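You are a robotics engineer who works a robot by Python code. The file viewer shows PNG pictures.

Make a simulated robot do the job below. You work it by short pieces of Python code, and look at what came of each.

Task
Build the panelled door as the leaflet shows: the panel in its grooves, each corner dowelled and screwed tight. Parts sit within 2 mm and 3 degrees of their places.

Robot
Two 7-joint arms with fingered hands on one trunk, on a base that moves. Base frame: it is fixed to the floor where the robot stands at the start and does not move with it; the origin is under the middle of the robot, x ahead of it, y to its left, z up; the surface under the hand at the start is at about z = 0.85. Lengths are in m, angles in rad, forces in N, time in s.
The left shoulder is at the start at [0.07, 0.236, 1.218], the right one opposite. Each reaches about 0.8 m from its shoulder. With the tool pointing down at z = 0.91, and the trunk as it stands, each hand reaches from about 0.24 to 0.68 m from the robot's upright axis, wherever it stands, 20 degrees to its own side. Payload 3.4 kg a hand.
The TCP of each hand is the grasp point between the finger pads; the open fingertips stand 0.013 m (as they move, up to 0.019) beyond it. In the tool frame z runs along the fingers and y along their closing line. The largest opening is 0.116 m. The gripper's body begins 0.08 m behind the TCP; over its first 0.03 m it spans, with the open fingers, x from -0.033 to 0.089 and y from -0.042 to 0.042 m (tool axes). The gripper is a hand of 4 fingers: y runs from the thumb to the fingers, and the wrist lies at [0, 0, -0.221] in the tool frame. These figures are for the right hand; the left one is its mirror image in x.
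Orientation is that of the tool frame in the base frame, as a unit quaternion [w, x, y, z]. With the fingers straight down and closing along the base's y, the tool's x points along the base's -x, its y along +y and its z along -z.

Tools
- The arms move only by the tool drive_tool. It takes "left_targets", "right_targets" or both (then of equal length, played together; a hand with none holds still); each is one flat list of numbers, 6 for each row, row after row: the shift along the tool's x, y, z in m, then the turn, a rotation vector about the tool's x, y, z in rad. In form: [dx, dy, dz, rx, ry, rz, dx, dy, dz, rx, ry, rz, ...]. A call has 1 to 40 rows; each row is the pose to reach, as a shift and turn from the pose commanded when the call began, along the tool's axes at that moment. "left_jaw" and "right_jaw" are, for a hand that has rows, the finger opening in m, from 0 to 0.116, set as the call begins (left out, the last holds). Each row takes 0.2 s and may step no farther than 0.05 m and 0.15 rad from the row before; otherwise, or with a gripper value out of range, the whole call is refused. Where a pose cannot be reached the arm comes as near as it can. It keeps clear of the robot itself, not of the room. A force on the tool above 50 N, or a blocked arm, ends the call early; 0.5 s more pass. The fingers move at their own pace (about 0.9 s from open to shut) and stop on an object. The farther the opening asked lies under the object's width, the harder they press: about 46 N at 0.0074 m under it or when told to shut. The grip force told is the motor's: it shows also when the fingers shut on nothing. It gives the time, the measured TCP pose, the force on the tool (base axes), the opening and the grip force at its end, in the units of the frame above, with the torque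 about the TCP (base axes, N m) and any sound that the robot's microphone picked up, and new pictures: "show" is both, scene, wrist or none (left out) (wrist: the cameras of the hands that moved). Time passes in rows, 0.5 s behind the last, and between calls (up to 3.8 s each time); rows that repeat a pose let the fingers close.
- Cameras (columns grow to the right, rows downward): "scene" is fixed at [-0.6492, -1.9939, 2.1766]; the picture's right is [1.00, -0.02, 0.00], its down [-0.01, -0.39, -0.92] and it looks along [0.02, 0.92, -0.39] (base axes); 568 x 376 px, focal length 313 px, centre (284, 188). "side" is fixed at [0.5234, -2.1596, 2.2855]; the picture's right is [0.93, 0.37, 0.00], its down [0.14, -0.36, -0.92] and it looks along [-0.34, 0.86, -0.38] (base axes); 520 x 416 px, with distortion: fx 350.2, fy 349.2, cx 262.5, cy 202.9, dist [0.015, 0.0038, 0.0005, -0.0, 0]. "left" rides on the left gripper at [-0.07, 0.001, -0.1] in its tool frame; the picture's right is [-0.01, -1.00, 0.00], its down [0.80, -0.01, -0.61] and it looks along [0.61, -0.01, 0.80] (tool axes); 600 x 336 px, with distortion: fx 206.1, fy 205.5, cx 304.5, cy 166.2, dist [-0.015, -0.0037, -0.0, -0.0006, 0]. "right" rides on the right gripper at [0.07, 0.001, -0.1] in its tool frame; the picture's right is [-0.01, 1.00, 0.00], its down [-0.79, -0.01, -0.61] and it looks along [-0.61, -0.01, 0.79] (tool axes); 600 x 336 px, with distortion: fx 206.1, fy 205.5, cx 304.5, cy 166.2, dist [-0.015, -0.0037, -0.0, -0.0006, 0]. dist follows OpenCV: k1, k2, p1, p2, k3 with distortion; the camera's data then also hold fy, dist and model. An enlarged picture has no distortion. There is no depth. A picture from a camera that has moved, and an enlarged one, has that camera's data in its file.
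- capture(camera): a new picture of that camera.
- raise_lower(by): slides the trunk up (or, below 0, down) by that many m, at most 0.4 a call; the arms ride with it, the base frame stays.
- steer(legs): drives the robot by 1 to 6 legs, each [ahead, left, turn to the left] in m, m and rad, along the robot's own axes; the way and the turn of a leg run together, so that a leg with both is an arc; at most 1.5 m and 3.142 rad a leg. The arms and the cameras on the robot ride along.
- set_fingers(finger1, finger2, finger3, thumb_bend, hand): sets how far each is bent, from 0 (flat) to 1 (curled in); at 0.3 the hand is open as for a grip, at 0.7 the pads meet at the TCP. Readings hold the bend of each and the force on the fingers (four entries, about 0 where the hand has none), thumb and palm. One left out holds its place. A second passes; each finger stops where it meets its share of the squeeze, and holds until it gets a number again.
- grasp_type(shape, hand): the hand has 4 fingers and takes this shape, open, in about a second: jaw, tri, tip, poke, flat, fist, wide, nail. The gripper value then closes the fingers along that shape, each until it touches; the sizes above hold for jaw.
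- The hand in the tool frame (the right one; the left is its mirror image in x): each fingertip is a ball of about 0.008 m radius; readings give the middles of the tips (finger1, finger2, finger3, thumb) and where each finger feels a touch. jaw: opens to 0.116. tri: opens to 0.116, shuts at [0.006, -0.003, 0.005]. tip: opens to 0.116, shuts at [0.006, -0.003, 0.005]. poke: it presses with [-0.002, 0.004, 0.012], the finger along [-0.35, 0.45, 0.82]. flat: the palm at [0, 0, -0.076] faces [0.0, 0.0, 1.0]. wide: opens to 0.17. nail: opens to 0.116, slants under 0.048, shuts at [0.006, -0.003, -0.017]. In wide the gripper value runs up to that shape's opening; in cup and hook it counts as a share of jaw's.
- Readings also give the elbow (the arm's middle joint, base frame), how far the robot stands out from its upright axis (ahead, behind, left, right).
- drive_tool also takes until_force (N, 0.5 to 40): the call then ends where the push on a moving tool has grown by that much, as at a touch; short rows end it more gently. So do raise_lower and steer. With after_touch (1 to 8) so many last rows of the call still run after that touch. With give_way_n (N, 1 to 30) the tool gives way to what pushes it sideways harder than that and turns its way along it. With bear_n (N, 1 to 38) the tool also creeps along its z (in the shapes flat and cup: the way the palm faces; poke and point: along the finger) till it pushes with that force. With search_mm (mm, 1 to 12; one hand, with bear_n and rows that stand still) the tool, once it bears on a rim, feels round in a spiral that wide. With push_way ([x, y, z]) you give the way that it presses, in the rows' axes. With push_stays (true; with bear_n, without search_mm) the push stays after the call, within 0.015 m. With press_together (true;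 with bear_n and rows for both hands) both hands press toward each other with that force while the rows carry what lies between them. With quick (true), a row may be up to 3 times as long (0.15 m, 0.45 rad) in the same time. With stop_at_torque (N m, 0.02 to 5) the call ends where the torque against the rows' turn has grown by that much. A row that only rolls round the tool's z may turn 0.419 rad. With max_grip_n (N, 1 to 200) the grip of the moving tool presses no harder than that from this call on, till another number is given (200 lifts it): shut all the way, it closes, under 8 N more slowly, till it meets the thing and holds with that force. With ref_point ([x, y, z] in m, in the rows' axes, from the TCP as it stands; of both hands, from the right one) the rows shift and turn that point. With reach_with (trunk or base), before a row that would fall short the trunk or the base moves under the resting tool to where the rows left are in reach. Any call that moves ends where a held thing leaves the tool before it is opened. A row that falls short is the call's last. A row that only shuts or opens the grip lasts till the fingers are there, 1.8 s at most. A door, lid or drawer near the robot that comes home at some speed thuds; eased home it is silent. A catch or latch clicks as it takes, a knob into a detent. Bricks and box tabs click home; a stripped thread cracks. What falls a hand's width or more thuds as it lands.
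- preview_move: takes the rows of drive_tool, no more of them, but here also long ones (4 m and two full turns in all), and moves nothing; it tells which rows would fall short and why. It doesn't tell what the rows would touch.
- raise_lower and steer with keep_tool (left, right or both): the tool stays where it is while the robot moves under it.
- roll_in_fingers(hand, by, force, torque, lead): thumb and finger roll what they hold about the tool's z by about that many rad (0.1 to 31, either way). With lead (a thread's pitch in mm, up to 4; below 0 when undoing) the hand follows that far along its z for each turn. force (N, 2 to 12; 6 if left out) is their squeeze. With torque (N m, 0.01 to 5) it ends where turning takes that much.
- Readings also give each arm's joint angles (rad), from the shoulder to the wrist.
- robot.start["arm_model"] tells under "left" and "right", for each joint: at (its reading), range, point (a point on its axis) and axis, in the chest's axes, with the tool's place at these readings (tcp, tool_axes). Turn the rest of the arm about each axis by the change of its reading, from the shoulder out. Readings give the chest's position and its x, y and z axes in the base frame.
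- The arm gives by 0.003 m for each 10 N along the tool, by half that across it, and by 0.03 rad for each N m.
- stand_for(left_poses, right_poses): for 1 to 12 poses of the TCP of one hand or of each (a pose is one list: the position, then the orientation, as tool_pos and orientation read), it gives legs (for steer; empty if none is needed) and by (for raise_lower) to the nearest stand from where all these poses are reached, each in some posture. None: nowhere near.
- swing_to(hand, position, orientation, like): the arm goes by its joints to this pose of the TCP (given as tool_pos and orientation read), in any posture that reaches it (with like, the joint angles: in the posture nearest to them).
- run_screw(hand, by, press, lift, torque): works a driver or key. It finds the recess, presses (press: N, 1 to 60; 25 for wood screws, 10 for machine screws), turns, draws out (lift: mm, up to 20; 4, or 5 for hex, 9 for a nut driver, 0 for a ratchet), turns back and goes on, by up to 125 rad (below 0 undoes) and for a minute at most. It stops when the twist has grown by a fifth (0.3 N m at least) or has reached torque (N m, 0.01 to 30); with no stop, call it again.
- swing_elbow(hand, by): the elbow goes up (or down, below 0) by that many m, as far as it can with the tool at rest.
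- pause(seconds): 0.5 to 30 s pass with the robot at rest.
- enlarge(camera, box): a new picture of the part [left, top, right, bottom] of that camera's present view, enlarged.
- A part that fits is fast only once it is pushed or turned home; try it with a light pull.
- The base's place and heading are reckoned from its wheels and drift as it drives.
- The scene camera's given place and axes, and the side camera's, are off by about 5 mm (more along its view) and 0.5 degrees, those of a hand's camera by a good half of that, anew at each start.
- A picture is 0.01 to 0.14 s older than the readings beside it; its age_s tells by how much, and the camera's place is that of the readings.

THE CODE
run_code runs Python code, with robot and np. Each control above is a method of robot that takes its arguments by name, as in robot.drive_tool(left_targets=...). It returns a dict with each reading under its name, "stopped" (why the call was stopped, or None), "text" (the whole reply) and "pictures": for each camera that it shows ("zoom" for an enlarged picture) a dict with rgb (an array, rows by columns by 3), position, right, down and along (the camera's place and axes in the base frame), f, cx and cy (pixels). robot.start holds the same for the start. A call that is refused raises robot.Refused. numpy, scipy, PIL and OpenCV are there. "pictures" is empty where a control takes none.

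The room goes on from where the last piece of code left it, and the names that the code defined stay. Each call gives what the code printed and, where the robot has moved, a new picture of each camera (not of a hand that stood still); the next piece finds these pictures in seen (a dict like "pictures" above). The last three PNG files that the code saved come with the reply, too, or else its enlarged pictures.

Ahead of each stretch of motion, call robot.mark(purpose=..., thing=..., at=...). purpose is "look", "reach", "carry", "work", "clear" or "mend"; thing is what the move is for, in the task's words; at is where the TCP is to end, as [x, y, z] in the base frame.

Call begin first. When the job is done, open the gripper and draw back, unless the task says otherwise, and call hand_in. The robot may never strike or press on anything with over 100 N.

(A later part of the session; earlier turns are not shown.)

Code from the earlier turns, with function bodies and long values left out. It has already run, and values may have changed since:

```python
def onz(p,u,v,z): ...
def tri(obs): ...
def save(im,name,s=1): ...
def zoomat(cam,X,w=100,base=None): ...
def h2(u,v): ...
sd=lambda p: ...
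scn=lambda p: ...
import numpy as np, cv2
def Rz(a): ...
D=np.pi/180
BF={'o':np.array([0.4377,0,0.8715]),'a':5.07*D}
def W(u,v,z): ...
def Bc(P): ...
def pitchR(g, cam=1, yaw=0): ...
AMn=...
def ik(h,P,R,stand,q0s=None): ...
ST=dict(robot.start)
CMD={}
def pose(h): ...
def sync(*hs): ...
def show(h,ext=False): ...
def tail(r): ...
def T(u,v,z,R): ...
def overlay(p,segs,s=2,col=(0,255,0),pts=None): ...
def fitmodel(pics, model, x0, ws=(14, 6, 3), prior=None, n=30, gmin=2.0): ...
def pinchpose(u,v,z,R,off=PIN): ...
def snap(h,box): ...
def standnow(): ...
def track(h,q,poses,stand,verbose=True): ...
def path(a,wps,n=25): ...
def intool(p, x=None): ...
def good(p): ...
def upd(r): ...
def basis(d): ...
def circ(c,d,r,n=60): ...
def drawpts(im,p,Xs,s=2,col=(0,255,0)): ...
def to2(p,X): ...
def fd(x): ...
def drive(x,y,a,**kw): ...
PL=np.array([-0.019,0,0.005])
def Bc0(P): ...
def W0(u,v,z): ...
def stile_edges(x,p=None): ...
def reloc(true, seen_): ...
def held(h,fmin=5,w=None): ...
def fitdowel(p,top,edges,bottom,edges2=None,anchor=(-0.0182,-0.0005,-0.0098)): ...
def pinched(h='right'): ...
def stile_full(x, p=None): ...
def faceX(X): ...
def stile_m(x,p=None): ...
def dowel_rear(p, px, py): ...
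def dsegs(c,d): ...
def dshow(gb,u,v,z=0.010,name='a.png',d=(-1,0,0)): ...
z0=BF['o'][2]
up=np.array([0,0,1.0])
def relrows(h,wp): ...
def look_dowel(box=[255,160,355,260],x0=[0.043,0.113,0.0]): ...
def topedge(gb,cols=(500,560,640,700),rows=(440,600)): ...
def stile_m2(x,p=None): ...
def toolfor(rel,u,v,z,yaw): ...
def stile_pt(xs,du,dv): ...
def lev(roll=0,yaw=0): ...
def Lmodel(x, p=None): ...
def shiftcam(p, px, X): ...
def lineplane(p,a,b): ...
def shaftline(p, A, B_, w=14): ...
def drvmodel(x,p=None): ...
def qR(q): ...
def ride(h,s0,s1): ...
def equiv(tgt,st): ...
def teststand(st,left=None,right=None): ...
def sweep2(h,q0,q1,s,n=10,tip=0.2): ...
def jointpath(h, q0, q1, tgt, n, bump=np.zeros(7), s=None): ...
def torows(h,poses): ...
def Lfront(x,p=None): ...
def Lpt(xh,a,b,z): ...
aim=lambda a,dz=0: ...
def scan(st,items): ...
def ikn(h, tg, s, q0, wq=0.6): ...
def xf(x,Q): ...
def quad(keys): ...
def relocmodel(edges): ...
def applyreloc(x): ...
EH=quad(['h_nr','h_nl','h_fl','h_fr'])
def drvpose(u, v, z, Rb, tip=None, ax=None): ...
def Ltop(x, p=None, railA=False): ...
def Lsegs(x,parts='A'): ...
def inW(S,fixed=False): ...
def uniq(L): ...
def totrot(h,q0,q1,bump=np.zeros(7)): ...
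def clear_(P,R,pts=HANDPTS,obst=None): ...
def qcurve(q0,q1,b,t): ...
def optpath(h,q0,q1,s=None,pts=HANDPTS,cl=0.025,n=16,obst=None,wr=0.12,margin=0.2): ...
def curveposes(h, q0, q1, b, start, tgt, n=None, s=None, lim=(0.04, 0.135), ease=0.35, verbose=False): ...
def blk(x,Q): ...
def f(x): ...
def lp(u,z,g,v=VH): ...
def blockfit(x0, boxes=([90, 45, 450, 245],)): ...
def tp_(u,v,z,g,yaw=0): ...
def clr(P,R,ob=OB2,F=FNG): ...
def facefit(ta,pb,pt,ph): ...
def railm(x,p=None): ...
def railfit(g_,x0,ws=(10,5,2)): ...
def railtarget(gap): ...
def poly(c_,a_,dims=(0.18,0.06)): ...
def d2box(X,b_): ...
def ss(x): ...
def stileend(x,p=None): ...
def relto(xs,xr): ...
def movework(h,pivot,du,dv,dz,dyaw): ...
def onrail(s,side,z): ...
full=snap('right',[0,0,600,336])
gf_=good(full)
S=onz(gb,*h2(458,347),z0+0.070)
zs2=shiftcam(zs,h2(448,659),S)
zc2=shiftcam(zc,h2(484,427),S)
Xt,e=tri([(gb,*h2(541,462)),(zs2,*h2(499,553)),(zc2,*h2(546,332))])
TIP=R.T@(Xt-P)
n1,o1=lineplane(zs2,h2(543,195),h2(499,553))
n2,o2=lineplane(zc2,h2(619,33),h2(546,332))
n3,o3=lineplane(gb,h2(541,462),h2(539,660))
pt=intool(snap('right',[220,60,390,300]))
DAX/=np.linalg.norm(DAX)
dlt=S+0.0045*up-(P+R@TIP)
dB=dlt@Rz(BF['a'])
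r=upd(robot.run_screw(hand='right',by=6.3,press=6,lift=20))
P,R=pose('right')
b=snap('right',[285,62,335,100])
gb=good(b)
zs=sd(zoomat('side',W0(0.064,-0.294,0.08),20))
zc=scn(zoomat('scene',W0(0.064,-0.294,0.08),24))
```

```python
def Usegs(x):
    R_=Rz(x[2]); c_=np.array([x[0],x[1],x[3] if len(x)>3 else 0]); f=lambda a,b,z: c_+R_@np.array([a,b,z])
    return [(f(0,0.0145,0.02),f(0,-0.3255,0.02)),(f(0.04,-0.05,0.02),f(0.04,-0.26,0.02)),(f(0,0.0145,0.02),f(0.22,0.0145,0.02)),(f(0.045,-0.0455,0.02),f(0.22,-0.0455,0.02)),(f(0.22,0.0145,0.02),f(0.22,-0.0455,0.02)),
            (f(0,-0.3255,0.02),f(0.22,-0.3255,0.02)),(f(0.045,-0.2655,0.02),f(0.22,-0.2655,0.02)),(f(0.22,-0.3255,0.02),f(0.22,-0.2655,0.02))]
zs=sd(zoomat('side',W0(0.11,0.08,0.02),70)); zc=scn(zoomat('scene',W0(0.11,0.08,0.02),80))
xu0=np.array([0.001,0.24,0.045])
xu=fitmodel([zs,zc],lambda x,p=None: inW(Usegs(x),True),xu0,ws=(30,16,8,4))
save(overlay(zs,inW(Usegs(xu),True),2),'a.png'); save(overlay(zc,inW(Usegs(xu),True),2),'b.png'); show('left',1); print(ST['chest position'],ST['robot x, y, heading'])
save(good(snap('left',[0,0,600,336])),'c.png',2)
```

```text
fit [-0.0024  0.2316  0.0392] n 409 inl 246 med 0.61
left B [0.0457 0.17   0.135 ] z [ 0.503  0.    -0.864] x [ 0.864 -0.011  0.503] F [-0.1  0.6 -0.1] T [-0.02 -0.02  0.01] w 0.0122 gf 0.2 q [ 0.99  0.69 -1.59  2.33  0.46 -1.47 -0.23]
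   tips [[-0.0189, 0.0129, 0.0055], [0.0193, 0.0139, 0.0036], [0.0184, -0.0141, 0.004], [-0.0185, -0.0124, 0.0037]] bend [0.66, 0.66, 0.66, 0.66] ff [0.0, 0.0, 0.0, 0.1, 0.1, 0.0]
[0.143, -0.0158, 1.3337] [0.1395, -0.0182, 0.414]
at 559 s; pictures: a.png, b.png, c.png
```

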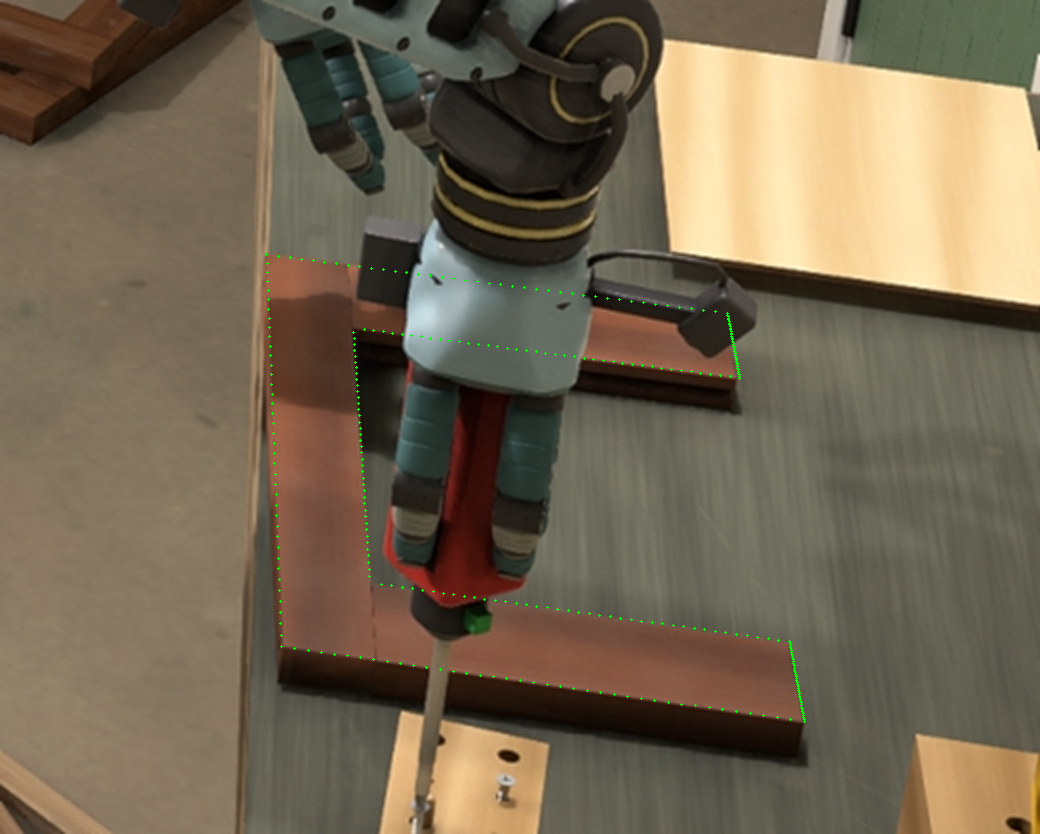

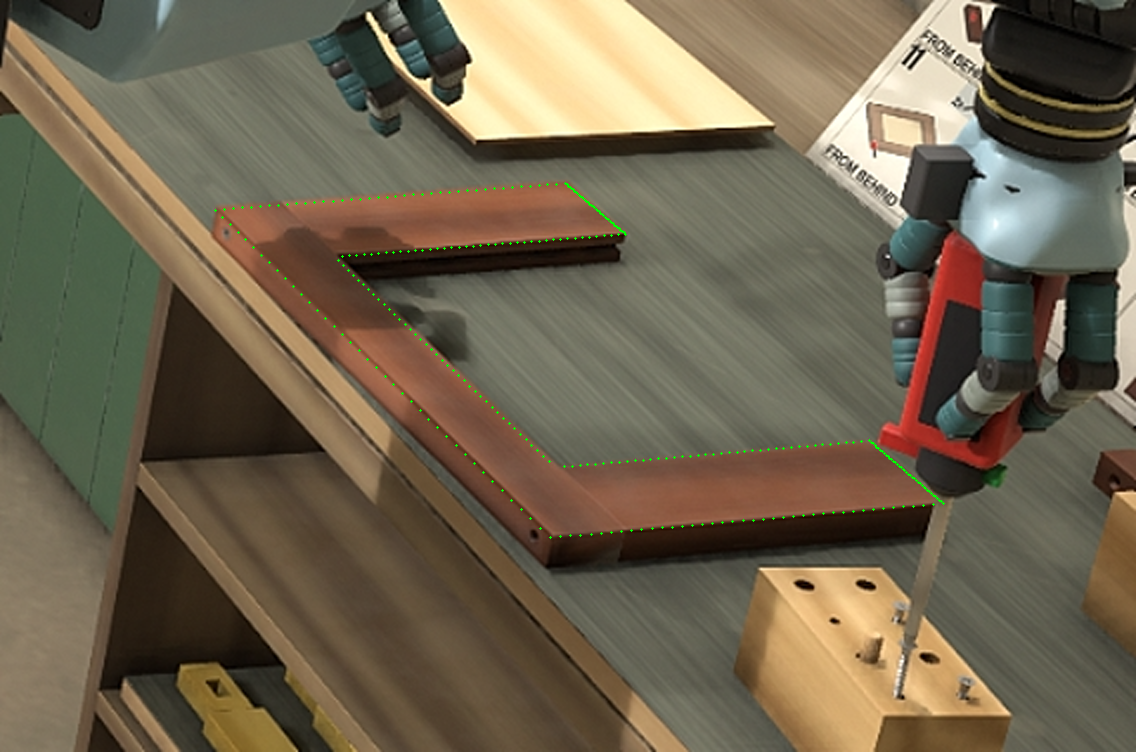

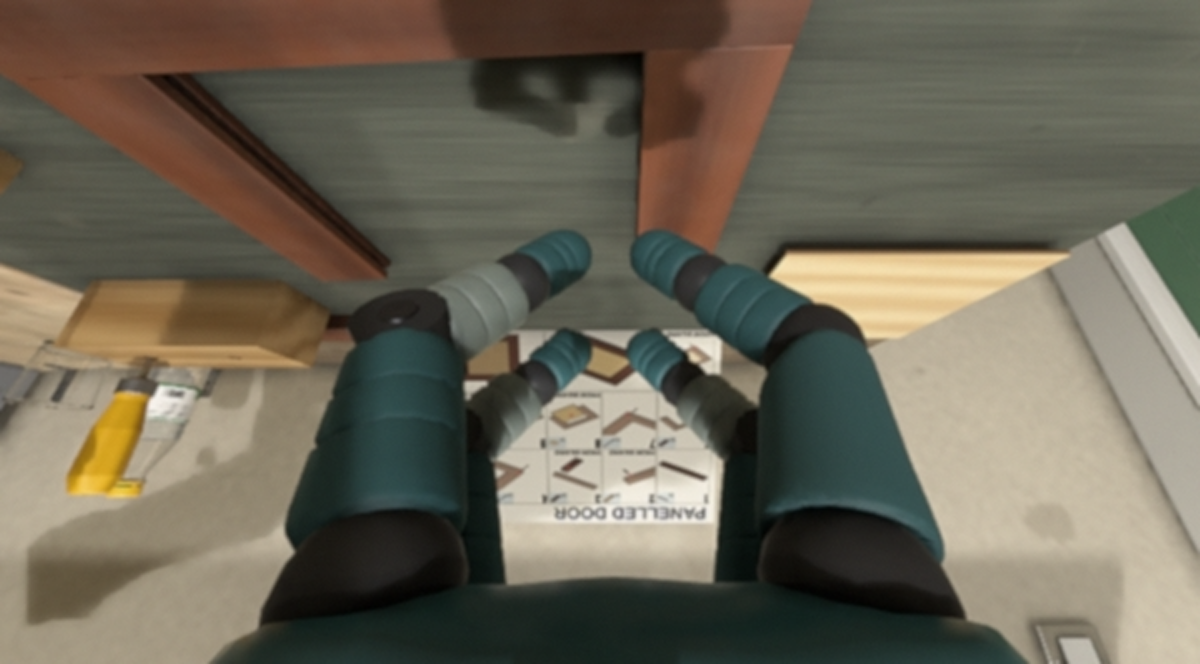

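```python
robot.mark(purpose='carry',thing='second screw to the right corner',at=list(W(-0.195,-0.085,0.01)))
r=upd(robot.drive_tool(right_targets=relrows('right',[(0,0,0.008*(i+1)) for i in range(7)]))); sync('right'); show('right',1)
zs=sd(zoomat('side',W0(0.062,-0.294,0.11),32)); save(zs,'b.png',2)
zc=scn(zoomat('scene',W0(0.062,-0.294,0.11),40)); save(zc,'c.png',2)
b=snap('right',[285,55,335,100]); gb=good(b); save(gb,'a.png',2)
```

```text
right B [ 0.056  -0.2922  0.2819] z [ 0.011  0.009 -1.   ] x [ 0.993 -0.116  0.01 ] F [-0.7  0.4 -3.1] T [-0.   -0.02  0.03] w 0.0212 gf 45.4 q [ 0.83  2.35 -0.9   2.51  1.96 -1.21  2.26]
   tips [[0.0188, 0.014, 0.0027], [-0.0186, 0.0193, 0.0039], [-0.0187, -0.0198, 0.0018], [0.0211, -0.011, 0.0019]] bend [0.67, 0.62, 0.62, 0.65] ff [53.5, 56.7, 49.0, 0.0, 52.9, 6.7]
at 561 s; pictures: scene, right, side, b.png, c.png, a.png
```

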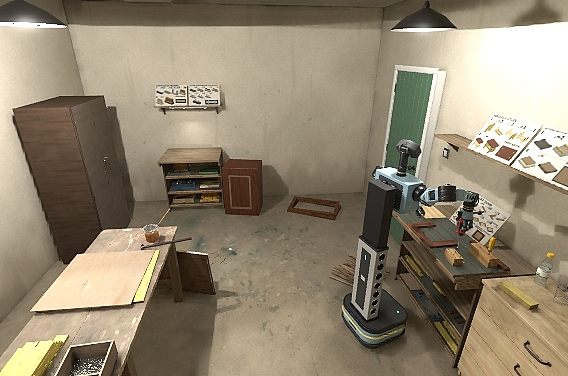

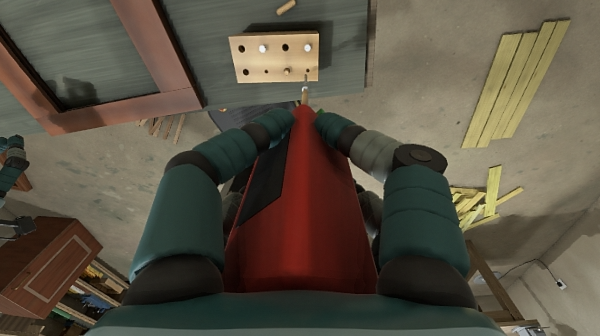

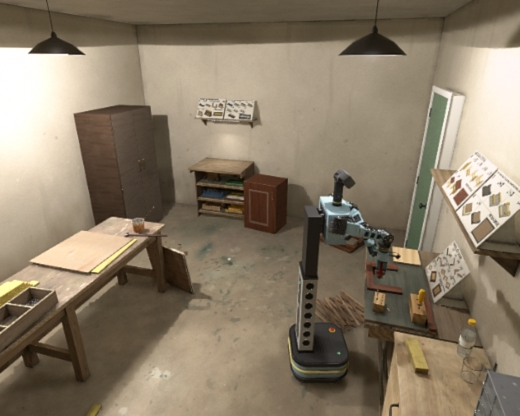

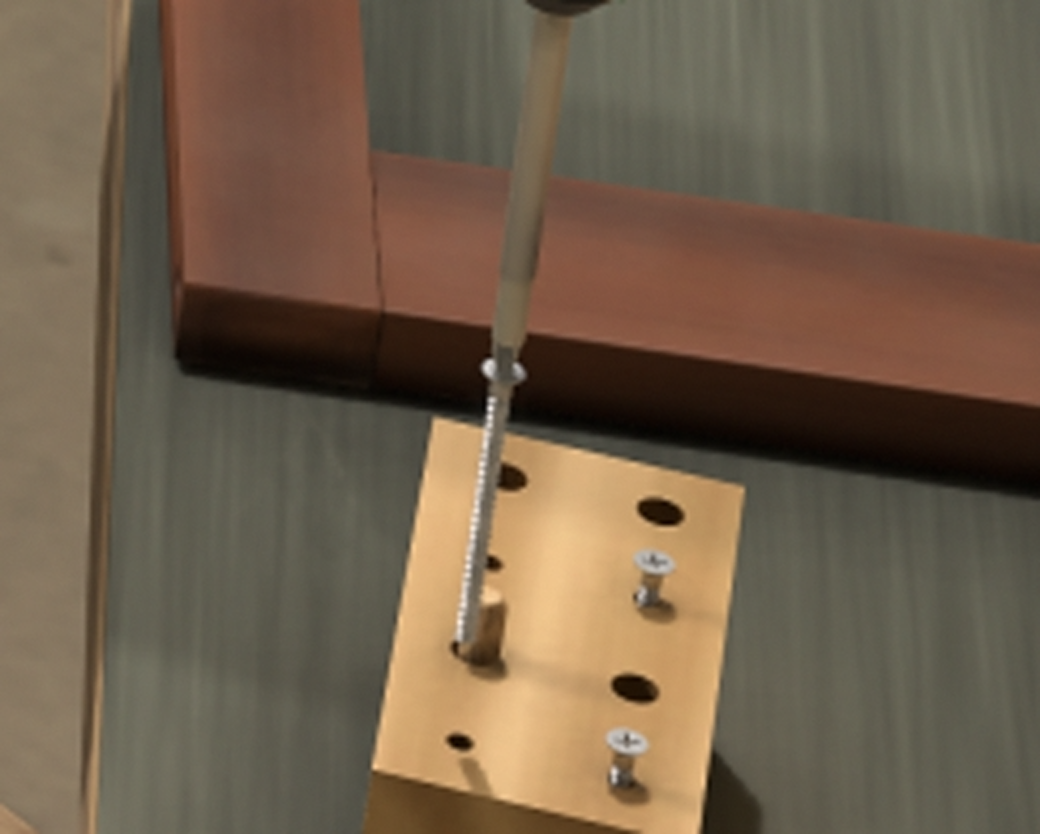

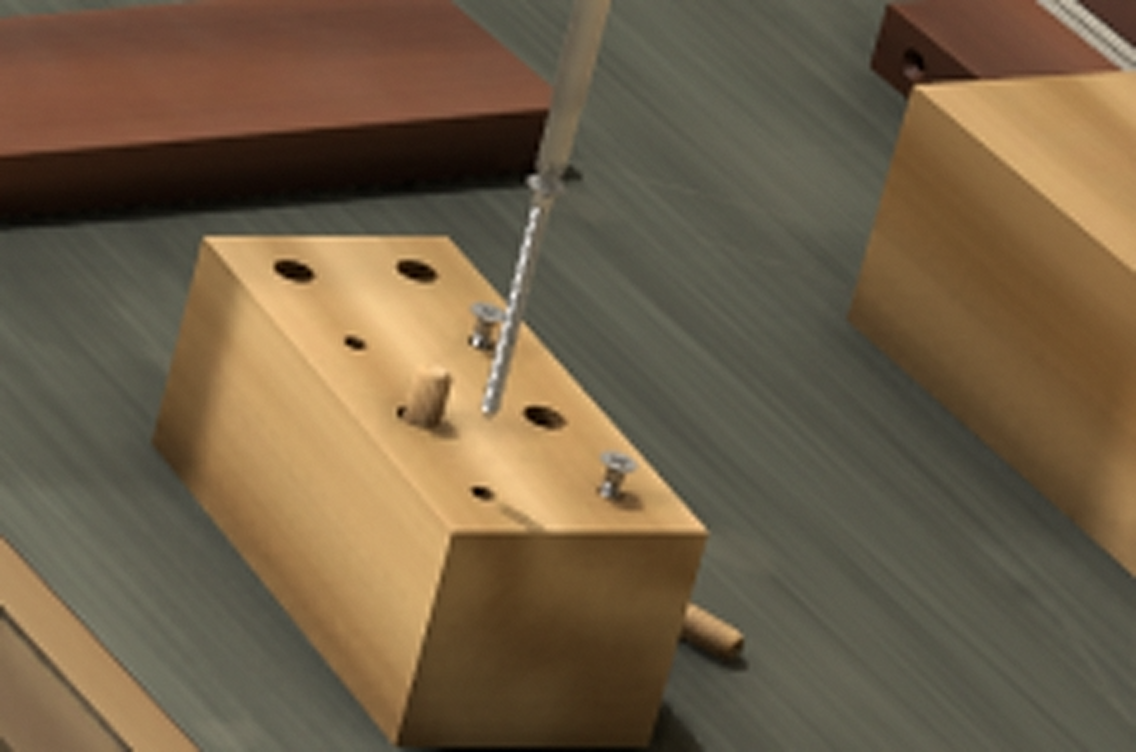

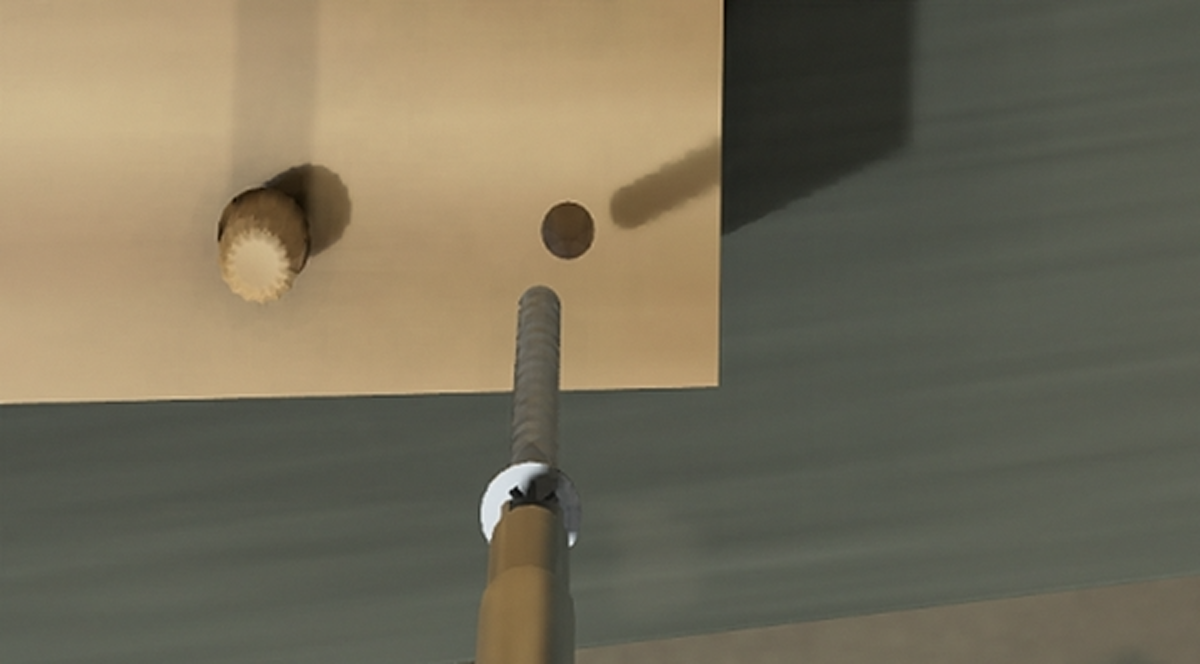

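```python
Hh=onz(gb,*h2(568,230),z0+0.0609); print('hole',Bc(Hh))
zs2=shiftcam(zs,h2(459,741),Hh); zc2=shiftcam(zc,h2(482,493),Hh); P,R=pose('right')
Xh,e=tri([(gb,*h2(530,513)),(zs2,*h2(503,371)),(zc2,*h2(545,184))]); print('head',Bc(Xh),np.round(e,4),R.T@(Xh-P))
Xp,e=tri([(gb,*h2(540,305)),(zs2,*h2(464,646)),(zc2,*h2(489,413))]); print('point',Bc(Xp),np.round(e,4),R.T@(Xp-P),np.linalg.norm(Xp-Xh))
SHEAD=R.T@(Xh-P); SPT=R.T@(Xp-P)
SS2=(0.037,-0.11,-33*D,1.25)
print(teststand(SS2,right=[T(-0.205,-0.087,0.005,lev(0,0.039)),T(-0.115,-0.083,0.005,lev(0,0.039))],left=[pinchpose(0.24,-0.063,0.0095,pitchR(10*D,1,0.039),PL),pinchpose(0.255,-0.063,0.035,pitchR(10*D,1,0.039),PL)]))
print(ik('right',*T(-0.205,-0.087,0.01,lev(0,0.039)),SS2,[np.array([-0.3,0.42,-1.48,1.8,1.12,0.83,0.27])])[0][:3])
print(ik('right',*T(-0.115,-0.083,0.01,lev(0,0.039)),SS2,[np.array([-0.3,0.42,-1.48,1.8,1.12,0.83,0.27])])[0][:3])
sh=(SS2[0],SS2[1],SS2[2],standnow()[3]); jR=np.array(ST['right_joint angles']); jL=np.array(ST['left_joint angles'])
q1=ik('right',*T(-0.205,-0.087,0.03+sh[3]-1.25,lev(0,0.039)),sh,[np.array([-0.3,0.42,-1.48,1.8,1.12,0.83,0.27])])[0][2]
sweep2('right',jR,q1,sh)
p0=ride('left',standnow(),sh); print(Bc(p0[0]))
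q=track('left',jL,path(p0,[pinchpose(0.25,-0.05,0.035+sh[3]-1.25,pitchR(10*D,1,0.039),PL)]),sh)
```

```text
hole [ 0.0596 -0.2962  0.0609]
head [ 0.0576 -0.293   0.1446] [0.0004 0.0003 0.0001] [0.0003 0.002  0.1373]
point [ 0.058  -0.2936  0.0814] [0.0004 0.0004 0.0003] [0.0002 0.0031 0.2005] 0.06314614491485755
([], 0.0)
(True, 0.79, array([-0.27,  0.39, -1.48,  1.68,  1.07,  0.87,  0.38]))
(True, 0.59, array([-0.15,  0.18, -1.42,  1.54,  1.2 ,  0.76,  0.34]))
0.0 tcp [-0.466 -0.532  0.283] tip [-0.463 -0.533  0.083] x [ 0.45 -0.89  0.01] elbow [-0.72 -0.39  0.6 ] wrist [-0.47 -0.53  0.5 ]
0.1 tcp [-0.412 -0.541  0.238] tip [-0.378 -0.532  0.041] x [ 0.66 -0.75  0.08] elbow [-0.71 -0.44  0.57] wrist [-0.45 -0.55  0.46]
0.2 tcp [-0.362 -0.532  0.189] tip [-0.298 -0.509  0.001] x [ 0.78 -0.59  0.19] elbow [-0.69 -0.48  0.54] wrist [-0.43 -0.56  0.4 ]
0.3 tcp [-0.318 -0.507  0.14 ] tip [-0.227 -0.468 -0.034] x [ 0.83 -0.44  0.34] elbow [-0.67 -0.51  0.49] wrist [-0.42 -0.55  0.33]
0.4 tcp [-0.281 -0.465  0.095] tip [-0.166 -0.413 -0.06 ] x [ 0.81 -0.31  0.5 ] elbow [-0.66 -0.53  0.44] wrist [-0.41 -0.52  0.27]
0.5 tcp [-0.253 -0.411  0.059] tip [-0.116 -0.348 -0.073] x [ 0.73 -0.22  0.65] elbow [-0.64 -0.52  0.39] wrist [-0.4  -0.48  0.2 ]
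0.6 tcp [-0.232 -0.346  0.035] tip [-0.076 -0.279 -0.071] x [ 0.6  -0.16  0.78] elbow [-0.63 -0.51  0.34] wrist [-0.4  -0.42  0.15]
0.7 tcp [-0.219 -0.275  0.028] tip [-0.046 -0.21  -0.05 ] x [ 0.44 -0.12  0.89] elbow [-0.62 -0.48  0.29] wrist [-0.41 -0.35  0.11]
0.8 tcp [-0.21  -0.204  0.039] tip [-0.024 -0.15  -0.01 ] x [ 0.28 -0.09  0.96] elbow [-0.62 -0.43  0.25] wrist [-0.42 -0.26  0.09]
0.9 tcp [-0.206 -0.139  0.069] tip [-0.011 -0.104  0.047] x [ 0.12 -0.05  0.99] elbow [-0.61 -0.38  0.22] wrist [-0.42 -0.18  0.09]
1.0 tcp [-0.205 -0.086  0.116] tip [-0.005 -0.079  0.116] x [-0. -0.  1.] elbow [-0.61 -0.32  0.21] wrist [-0.43 -0.09  0.12]
[-0.0851 -0.2695  0.1351]
  end q [ 1.11  1.17 -1.34  1.48  1.26 -1.28 -0.51] worst err 0.0 min margin 0.19
at 561 s; pictures: scene, side
```

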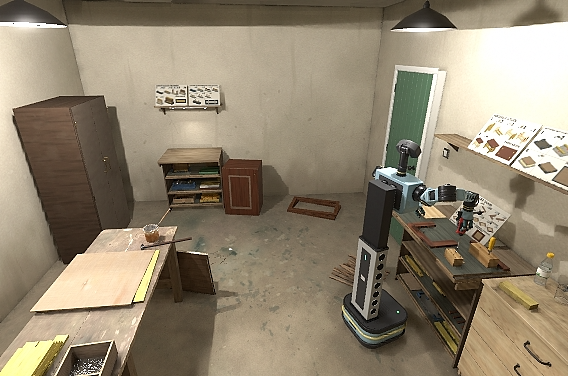

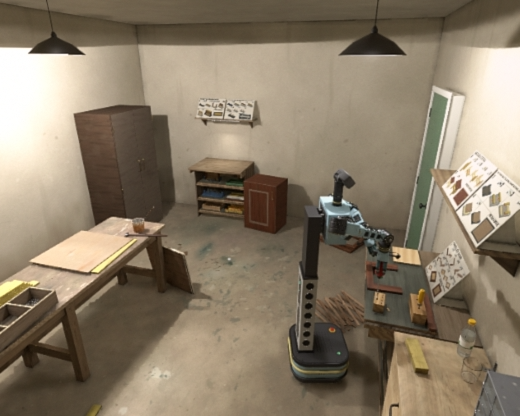

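```python
robot.mark(purpose='carry',thing='second screw to the right corner',at=list(W(-0.195,-0.085,0.01)))
r=drive(*SS2[:3]); show('right',1); show('left'); print(ST['chest position'])
b=snap('right',[285,55,335,100]); save(overlay(intool(b),[],2,pts=[SHEAD,SPT]),'a.png')
s0=standnow(); dz=s0[3]-1.25; print(s0,dz)
jR=np.array(ST['right_joint angles']); jL=np.array(ST['left_joint angles'])
tgR=T(-0.22,-0.085,0.03+dz,lev(0,0.039)); q1=ik('right',*tgR,s0,[np.array([-0.3,0.42,-1.48,1.8,1.12,0.83,0.27])])[0][2]; print(q1)
N=24
for bump in ([0.15,0,0,0.3,0,0,0],[0.15,0,0,0.45,0,0.3,0]):
    pr=jointpath('right',jR,q1,tgR,N,bump=np.array(bump))
    for P,R in pr[1::2]: print(Bc(P).round(3),Bc(P+R[:,2]*0.2).round(3))
    rowsR=torows('right',pr)
gl=good(snap('left',[0,0,600,336])); save(overlay(gl,inW(Usegs(xu))+EH,2),'b.png')
```

```text
base [0.0353, -0.1071, -0.604] stopped None stops so far: 1, the hardest at 51 N
right B [-0.4807 -0.5298  0.2822] z [ 0.015 -0.003 -1.   ] x [ 0.423 -0.906  0.009] F [-0.3  0.1 -3.8] T [-0.04  0.    0.03] w 0.0211 gf 46.0 q [ 0.83  2.36 -0.9   2.5   1.96 -1.22  2.26]
   tips [[0.0188, 0.014, 0.0027], [-0.0186, 0.0193, 0.0039], [-0.0187, -0.0198, 0.0018], [0.0211, -0.011, 0.0019]] bend [0.67, 0.63, 0.62, 0.65] ff [52.5, 57.0, 46.6, 0.0, 53.4, 6.8]
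left B [-0.0935 -0.276   0.1336] z [ 0.266 -0.429 -0.864] x [ 0.446 -0.739  0.504] F [-0.7  0.5 -0.2] T [0.02 0.01 0.01] w 0.0122 gf 0.1 q [ 0.99  0.69 -1.59  2.33  0.46 -1.47 -0.23]
[0.0374, -0.1103, 1.3335]
(0.0353, -0.1071, -0.604, 1.3335) 0.08349999999999991
[-0.29  0.45 -1.5   1.78  1.09  0.85  0.32]
[-0.445 -0.518  0.26 ] [-0.424 -0.513  0.061]
[-0.4   -0.496  0.235] [-0.353 -0.478  0.042]
[-0.348 -0.461  0.214] [-0.273 -0.424  0.032]
[-0.298 -0.417  0.199] [-0.193 -0.356  0.039]
[-0.253 -0.369  0.19 ] [-0.122 -0.287  0.063]
[-0.217 -0.323  0.184] [-0.065 -0.229  0.094]
[-0.193 -0.281  0.175] [-0.024 -0.188  0.121]
[-0.181 -0.241  0.16 ] [ 0.    -0.161  0.134]
[-0.181 -0.2    0.142] [ 0.009 -0.14   0.134]
[-0.191 -0.158  0.127] [ 0.005 -0.119  0.126]
[-0.206 -0.118  0.117] [-0.007 -0.097  0.118]
[-0.22  -0.085  0.113] [-0.02  -0.077  0.114]
right max step 0.035 0.158
[-0.432 -0.511  0.259] [-0.4   -0.507  0.061]
[-0.371 -0.475  0.24 ] [-0.303 -0.456  0.053]
[-0.31  -0.424  0.235] [-0.203 -0.38   0.073]
[-0.258 -0.368  0.247] [-0.118 -0.297  0.123]
[-0.22  -0.322  0.267] [-0.057 -0.234  0.193]
[-0.193 -0.293  0.282] [-0.016 -0.205  0.254]
[-0.176 -0.274  0.277] [ 0.01  -0.202  0.285]
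[-0.169 -0.254  0.25 ] [ 0.023 -0.204  0.276]
[-0.172 -0.223  0.21 ] [ 0.024 -0.193  0.237]
[-0.184 -0.179  0.168] [ 0.014 -0.163  0.188]
[-0.202 -0.13   0.135] [-0.002 -0.12   0.144]
[-0.22  -0.085  0.113] [-0.02  -0.077  0.114]
right max step 0.04 0.181
at 564 s; pictures: scene, right, left, side, a.png, b.png
```

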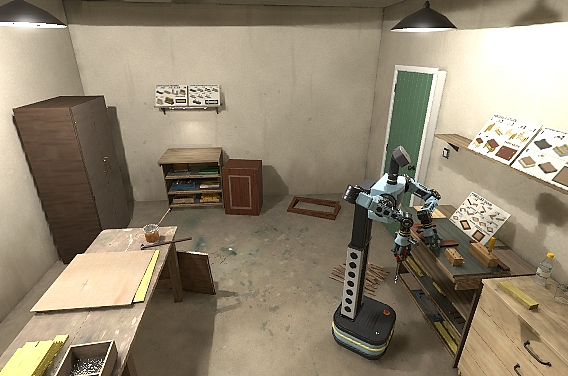

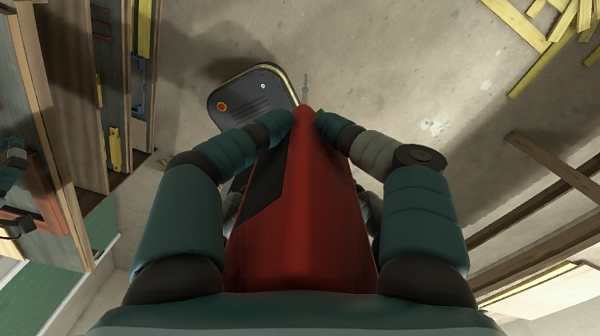

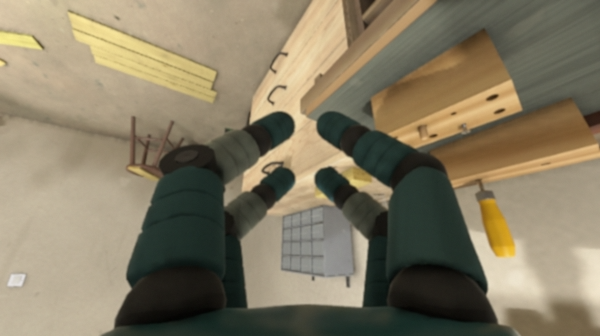

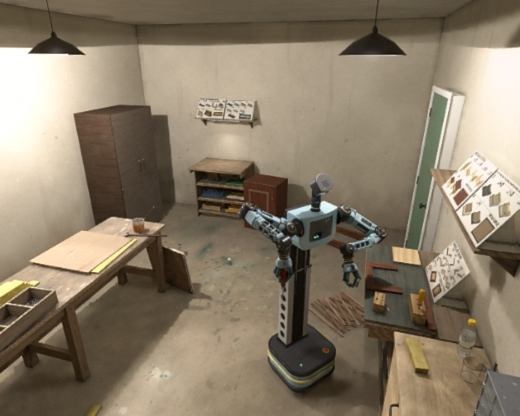

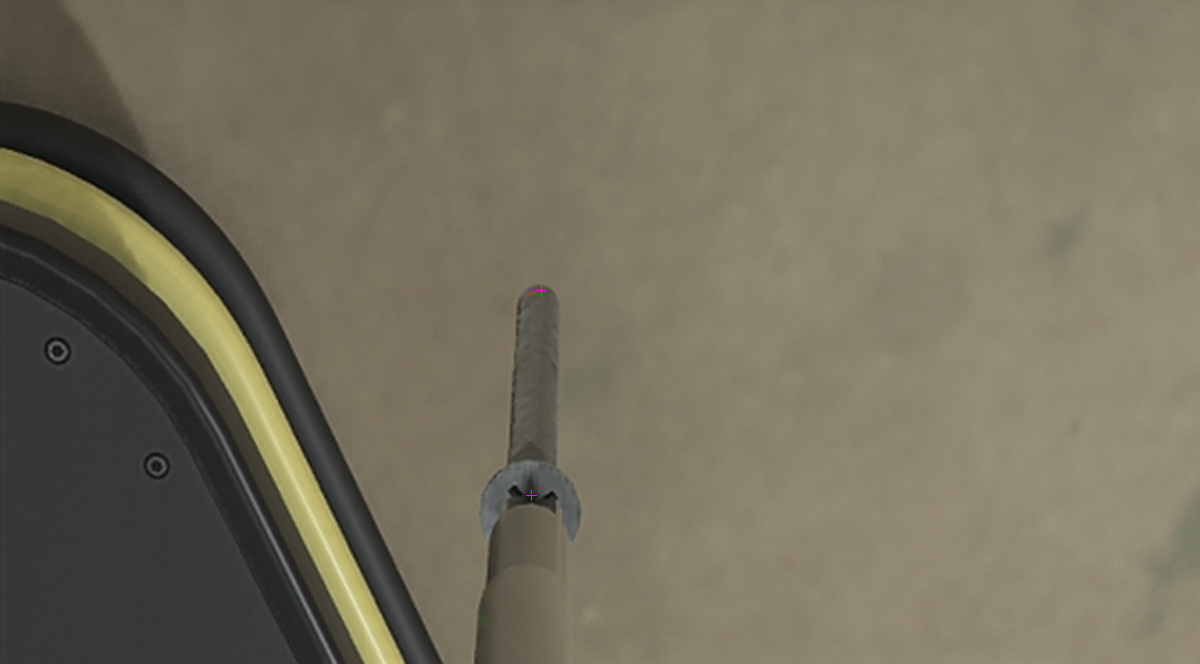

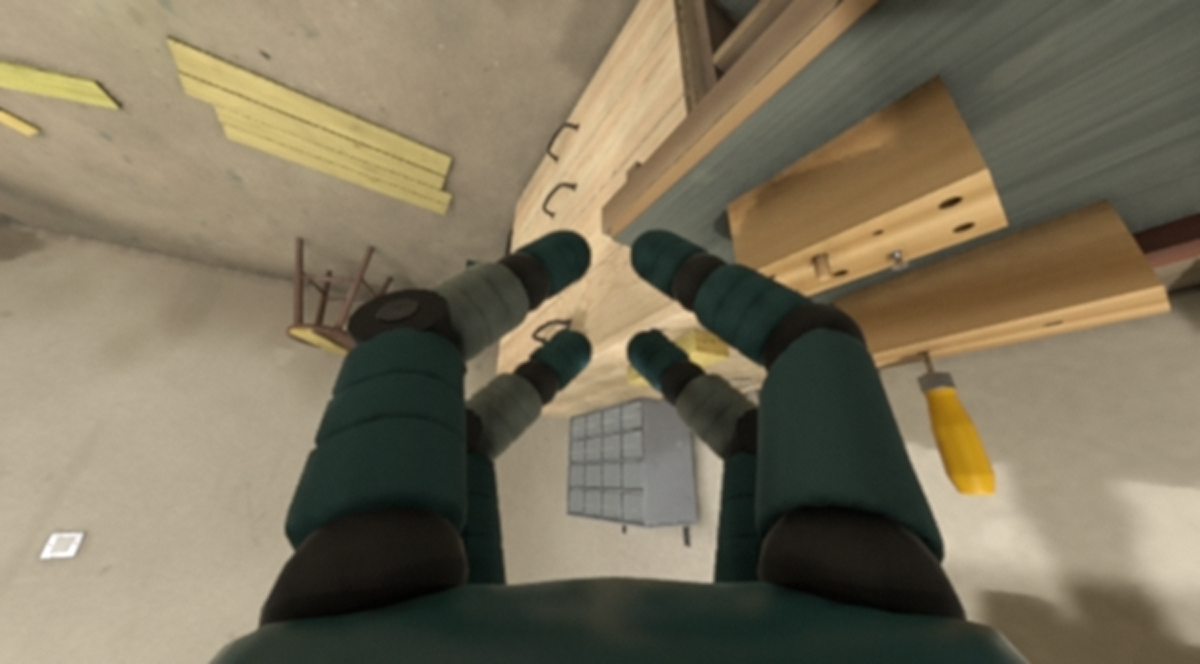

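```python
N=27
pr=jointpath('right',jR,q1,tgR,N,bump=np.array([0.15,0,0,0.3,0,0,0]))
tgL=pinchpose(0.255,-0.05,0.04+dz,pitchR(10*D,1,0.039),PL)
pl=path(CMD['left'],[tgL],18); pl=pl+[pl[-1]]*(N-18)
rowsR=torows('right',pr); rowsL=torows('left',pl)
r=robot.preview_move(left_targets=rowsL,right_targets=rowsR); print(r['text'][:300])
assert r['text'].startswith('every row is in reach')
r=upd(robot.drive_tool(left_targets=rowsL,right_targets=rowsR)); sync(); show('right',1); show('left'); print(tail(r),ST['chest position'])
b=snap('right',[285,55,335,100]); save(overlay(intool(b),[],2,pts=[SHEAD,SPT]),'a.png')
full=snap('right',[0,0,600,336]); gf_=good(full); save(overlay(gf_,inW(Usegs(xu))+inW(EH),2),'b.png')
gl=good(snap('left',[0,0,600,336])); save(overlay(gl,inW(Usegs(xu))+inW(EH),2),'c.png')
```

```text
right max step 0.031 0.14
left max step 0.024 0.062
right hand would fall short: row 3, 4, 5, 6, 7, 8, 9, 10, 11, 12, 13, 14, 15, 16, 17, 18, 19, 20, 21, 22, 23, 24, 25, 26, 27 (row 3: joint 4 at its end (1 is at the shoulder); short by 0.024 m and 0.105 rad; another posture of the arm reaches the last pose; with reach_with the robot looks for a plac
Traceback (most recent call last):
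  File "code255", line 8, in <module>
    assert r['text'].startswith('every row is in reach')
           ~~~~~~~~~~~~~~~~~~~~^^^^^^^^^^^^^^^^^^^^^^^^^
AssertionError
at 564 s; pictures: scene, side
```

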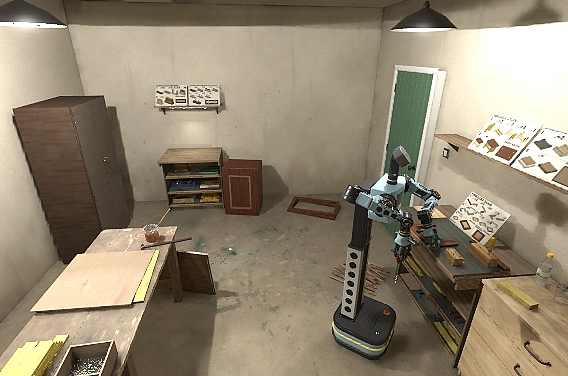

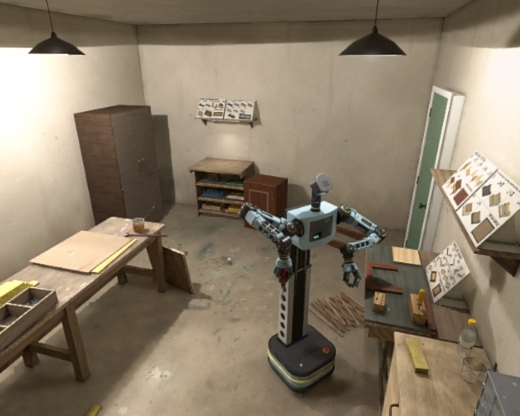

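```python
print(AMn['right']['rg'].round(2))
for bump in ([0.15,0,0,0.1,0,0,0],[0.3,0,0,0.0,0,0,0],[0.25,0,0,0.05,0,0.2,0],[0.1,0,0,0.05,0,0.35,0],[0.0,0.2,0,0.05,0,0.3,0]):
    pr=jointpath('right',jR,q1,tgR,N,bump=np.array(bump))
    print(bump); rowsR=torows('right',pr)
    print(np.array([Bc(P+R[:,2]*0.2).round(2) for P,R in pr[5::3]]).tolist())
    r=robot.preview_move(right_targets=rowsR); print(r['text'][:250])
```

```text
[[-1.15  2.97]
 [-0.4   2.57]
 [-2.57  2.57]
 [ 0.03  2.51]
 [-2.86  2.86]
 [-2.01  2.01]
 [-3.    3.  ]]
[0.15, 0, 0, 0.1, 0, 0, 0]
right max step 0.03 0.122
[[-0.3, -0.51, 0.03], [-0.2, -0.46, 0.02], [-0.1, -0.39, 0.01], [-0.04, -0.3, 0.02], [-0.01, -0.22, 0.03], [-0.0, -0.15, 0.06], [-0.01, -0.1, 0.09], [-0.02, -0.08, 0.11]]
right hand would fall short: row 27 (row 27: the arm would meet the robot's body; short by 0.005 m and 0.017 rad; another posture of the arm reaches the last pose; with reach_with the robot looks for a place from which the rows are in reach)
right fi
[0.3, 0, 0, 0.0, 0, 0, 0]
right max step 0.038 0.122
[[-0.28, -0.57, 0.06], [-0.16, -0.55, 0.06], [-0.06, -0.49, 0.05], [0.0, -0.4, 0.03], [0.03, -0.29, 0.03], [0.02, -0.19, 0.05], [-0.0, -0.12, 0.08], [-0.02, -0.08, 0.11]]
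every row is in reach
right fingertips at the last pose, as now bent (base frame): [[0.23, -0.117, 1.003], [0.232, -0.122, 0.965], [0.225, -0.084, 0.965], [0.226, -0.093, 1.005]]
[0.25, 0, 0, 0.05, 0, 0.2, 0]
right max step 0.035 0.13
[[-0.25, -0.56, 0.07], [-0.12, -0.53, 0.08], [-0.03, -0.48, 0.1], [0.03, -0.4, 0.1], [0.04, -0.31, 0.09], [0.02, -0.21, 0.08], [0.0, -0.13, 0.1], [-0.02, -0.08, 0.11]]
every row is in reach
right fingertips at the last pose, as now bent (base frame): [[0.23, -0.117, 1.003], [0.232, -0.122, 0.965], [0.225, -0.084, 0.965], [0.226, -0.093, 1.005]]
[0.1, 0, 0, 0.05, 0, 0.35, 0]
right max step 0.033 0.127
[[-0.24, -0.55, 0.06], [-0.12, -0.52, 0.06], [-0.04, -0.47, 0.07], [0.0, -0.4, 0.08], [0.01, -0.31, 0.07], [0.0, -0.22, 0.08], [-0.01, -0.14, 0.09], [-0.02, -0.08, 0.11]]
every row is in reach
right fingertips at the last pose, as now bent (base frame): [[0.23, -0.117, 1.003], [0.232, -0.122, 0.965], [0.225, -0.084, 0.965], [0.226, -0.093, 1.005]]
[0.0, 0.2, 0, 0.05, 0, 0.3, 0]
right max step 0.037 0.109
[[-0.31, -0.57, 0.04], [-0.22, -0.56, 0.01], [-0.15, -0.52, -0.01], [-0.1, -0.44, -0.02], [-0.07, -0.34, -0.02], [-0.05, -0.23, 0.01], [-0.03, -0.14, 0.06], [-0.02, -0.08, 0.11]]
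every row is in reach
right fingertips at the last pose, as now bent (base frame): [[0.23, -0.117, 1.003], [0.232, -0.122, 0.965], [0.225, -0.084, 0.965], [0.226, -0.093, 1.005]]
at 564 s; pictures: scene, side
```

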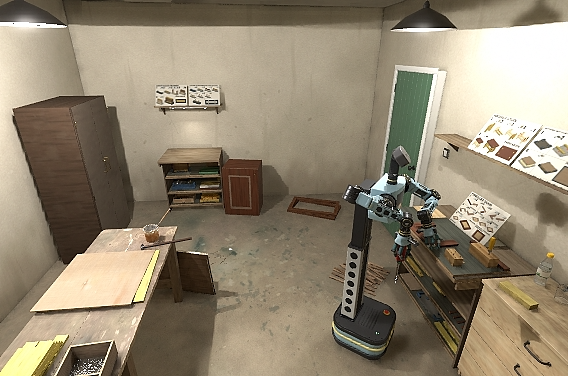

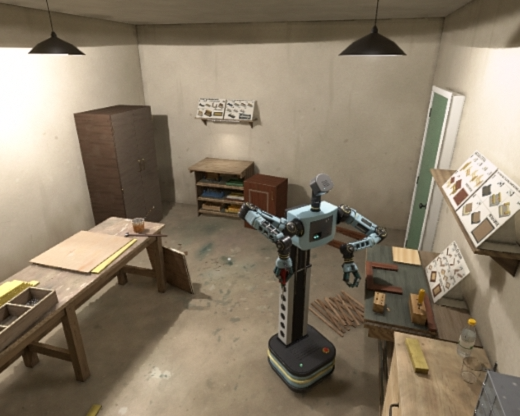

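```python
tgR=T(-0.21,-0.087,0.03+dz,lev(0,0.039)); q1=ik('right',*tgR,s0,[np.array([-0.3,0.42,-1.48,1.8,1.12,0.83,0.27])])[0][2]
N=25
for bump in ([0.05,0,0,0.13,0,0.35,0],[0.0,0,0,0.15,0,0.4,0],[0.05,-0.1,0,0.13,0,0.3,0]):
    pr=jointpath('right',jR,q1,tgR,N,bump=np.array(bump))
    print(bump); rowsR=torows('right',pr)
    print(np.array([Bc(P+R[:,2]*0.2).round(2) for P,R in pr[6::2]]).tolist())
    r=robot.preview_move(right_targets=rowsR); print(r['text'][:150])
```

```text
[0.05, 0, 0, 0.13, 0, 0.35, 0]
right max step 0.031 0.14
[[-0.18, -0.49, 0.05], [-0.1, -0.45, 0.06], [-0.04, -0.4, 0.08], [-0.01, -0.36, 0.09], [0.01, -0.32, 0.1], [0.01, -0.27, 0.1], [0.01, -0.22, 0.09], [0.0, -0.17, 0.1], [-0.0, -0.12, 0.1], [-0.01, -0.08, 0.11]]
every row is in reach
right fingertips at the last pose, as now bent (base frame): [[0.24, -0.118, 1.003], [0.242, -0.123, 0.965], [0.235, -0.085, 0.9
[0.0, 0, 0, 0.15, 0, 0.4, 0]
right max step 0.032 0.141
[[-0.18, -0.47, 0.05], [-0.1, -0.43, 0.06], [-0.05, -0.39, 0.08], [-0.01, -0.35, 0.09], [0.0, -0.31, 0.1], [0.01, -0.27, 0.1], [0.0, -0.22, 0.1], [-0.0, -0.17, 0.1], [-0.01, -0.12, 0.11], [-0.01, -0.08, 0.11]]
every row is in reach
right fingertips at the last pose, as now bent (base frame): [[0.24, -0.118, 1.003], [0.242, -0.123, 0.965], [0.235, -0.085, 0.9
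[0.05, -0.1, 0, 0.13, 0, 0.3, 0]
right max step 0.035 0.145
[[-0.17, -0.45, 0.05], [-0.09, -0.4, 0.06], [-0.03, -0.35, 0.09], [0.01, -0.31, 0.1], [0.02, -0.27, 0.11], [0.03, -0.23, 0.12], [0.02, -0.19, 0.11], [0.01, -0.15, 0.11], [-0.0, -0.11, 0.11], [-0.01, -0.08, 0.11]]
every row is in reach
right fingertips at the last pose, as now bent (base frame): [[0.24, -0.118, 1.003], [0.242, -0.123, 0.965], [0.235, -0.085, 0.9
at 564 s; pictures: scene, side
```

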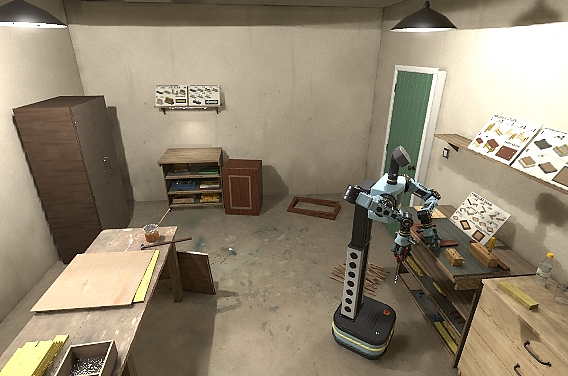

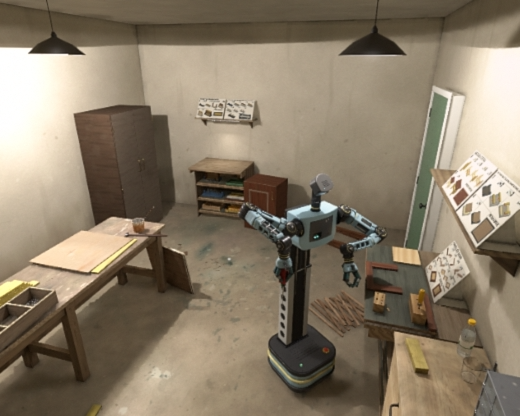

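```python
pr=jointpath('right',jR,q1,tgR,N,bump=np.array([0.0,0,0,0.15,0,0.4,0]))
tgL=pinchpose(0.255,-0.05,0.04+dz,pitchR(10*D,1,0.039),PL)
pl=path(CMD['left'],[tgL],17); pl=pl+[pl[-1]]*(N-17)
rowsR=torows('right',pr); rowsL=torows('left',pl)
r=robot.preview_move(left_targets=rowsL,right_targets=rowsR); print(r['text'][:300])
assert r['text'].startswith('every row is in reach')
r=upd(robot.drive_tool(left_targets=rowsL,right_targets=rowsR)); sync(); show('right',1); show('left'); print(tail(r),ST['chest position'])
b=snap('right',[285,55,335,100]); save(overlay(intool(b),[],2,pts=[SHEAD,SPT]),'a.png')
full=snap('right',[0,0,600,336]); gf_=good(full); save(overlay(gf_,inW(Usegs(xu))+inW(EH),2),'b.png')
gl=good(snap('left',[0,0,600,336])); save(overlay(gl,inW(Usegs(xu))+inW(EH),2),'c.png')
```

```text
right max step 0.032 0.141
left max step 0.025 0.066
every row is in reach
left fingertips at the last pose, as now bent (base frame): [[0.695, -0.032, 0.995], [0.733, -0.028, 1.002], [0.729, 0.0, 1.001], [0.692, -0.007, 0.996]]
right fingertips at the last pose, as now bent (base frame): [[0.24, -0.118, 1.003], [0.242, -0.123, 0.965], [0.235, -0.085,
right B [-0.2093 -0.0886  0.1131] z [ 0.999  0.036 -0.004] x [ 0.004 -0.     1.   ] F [-0.5 -0.7 -3.8] T [-0.01 -0.01  0.03] w 0.0211 gf 45.4 q [ 0.29  0.31 -2.1   1.78  1.62  1.32  0.2 ]
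   tips [[0.0193, 0.0125, 0.0035], [-0.0195, 0.019, 0.0024], [-0.0187, -0.0198, 0.0018], [0.0221, -0.0117, 0.0017]] bend [0.67, 0.63, 0.62, 0.65] ff [51.9, 59.1, 52.1, 0.0, 57.7, 3.2]
left B [ 0.2712 -0.0476  0.1288] z [ 0.174  0.007 -0.985] x [0.984 0.042 0.174] F [ 0.   0.1 -1.3] T [-0.   -0.02  0.01] w 0.0122 gf 0.0 q [ 1.07  1.23 -1.28  1.52  1.26 -1.29 -0.51]
left joints allow a turn about the tool's z of: [2.443, -3.491] | right joints allow a turn about the tool's z of: [2.793, -3.142] | stops so far: 1, the hardest at 51 N [0.0404, -0.1066, 1.3335]
at 572 s; pictures: scene, right, left, side, a.png, b.png, c.png
```

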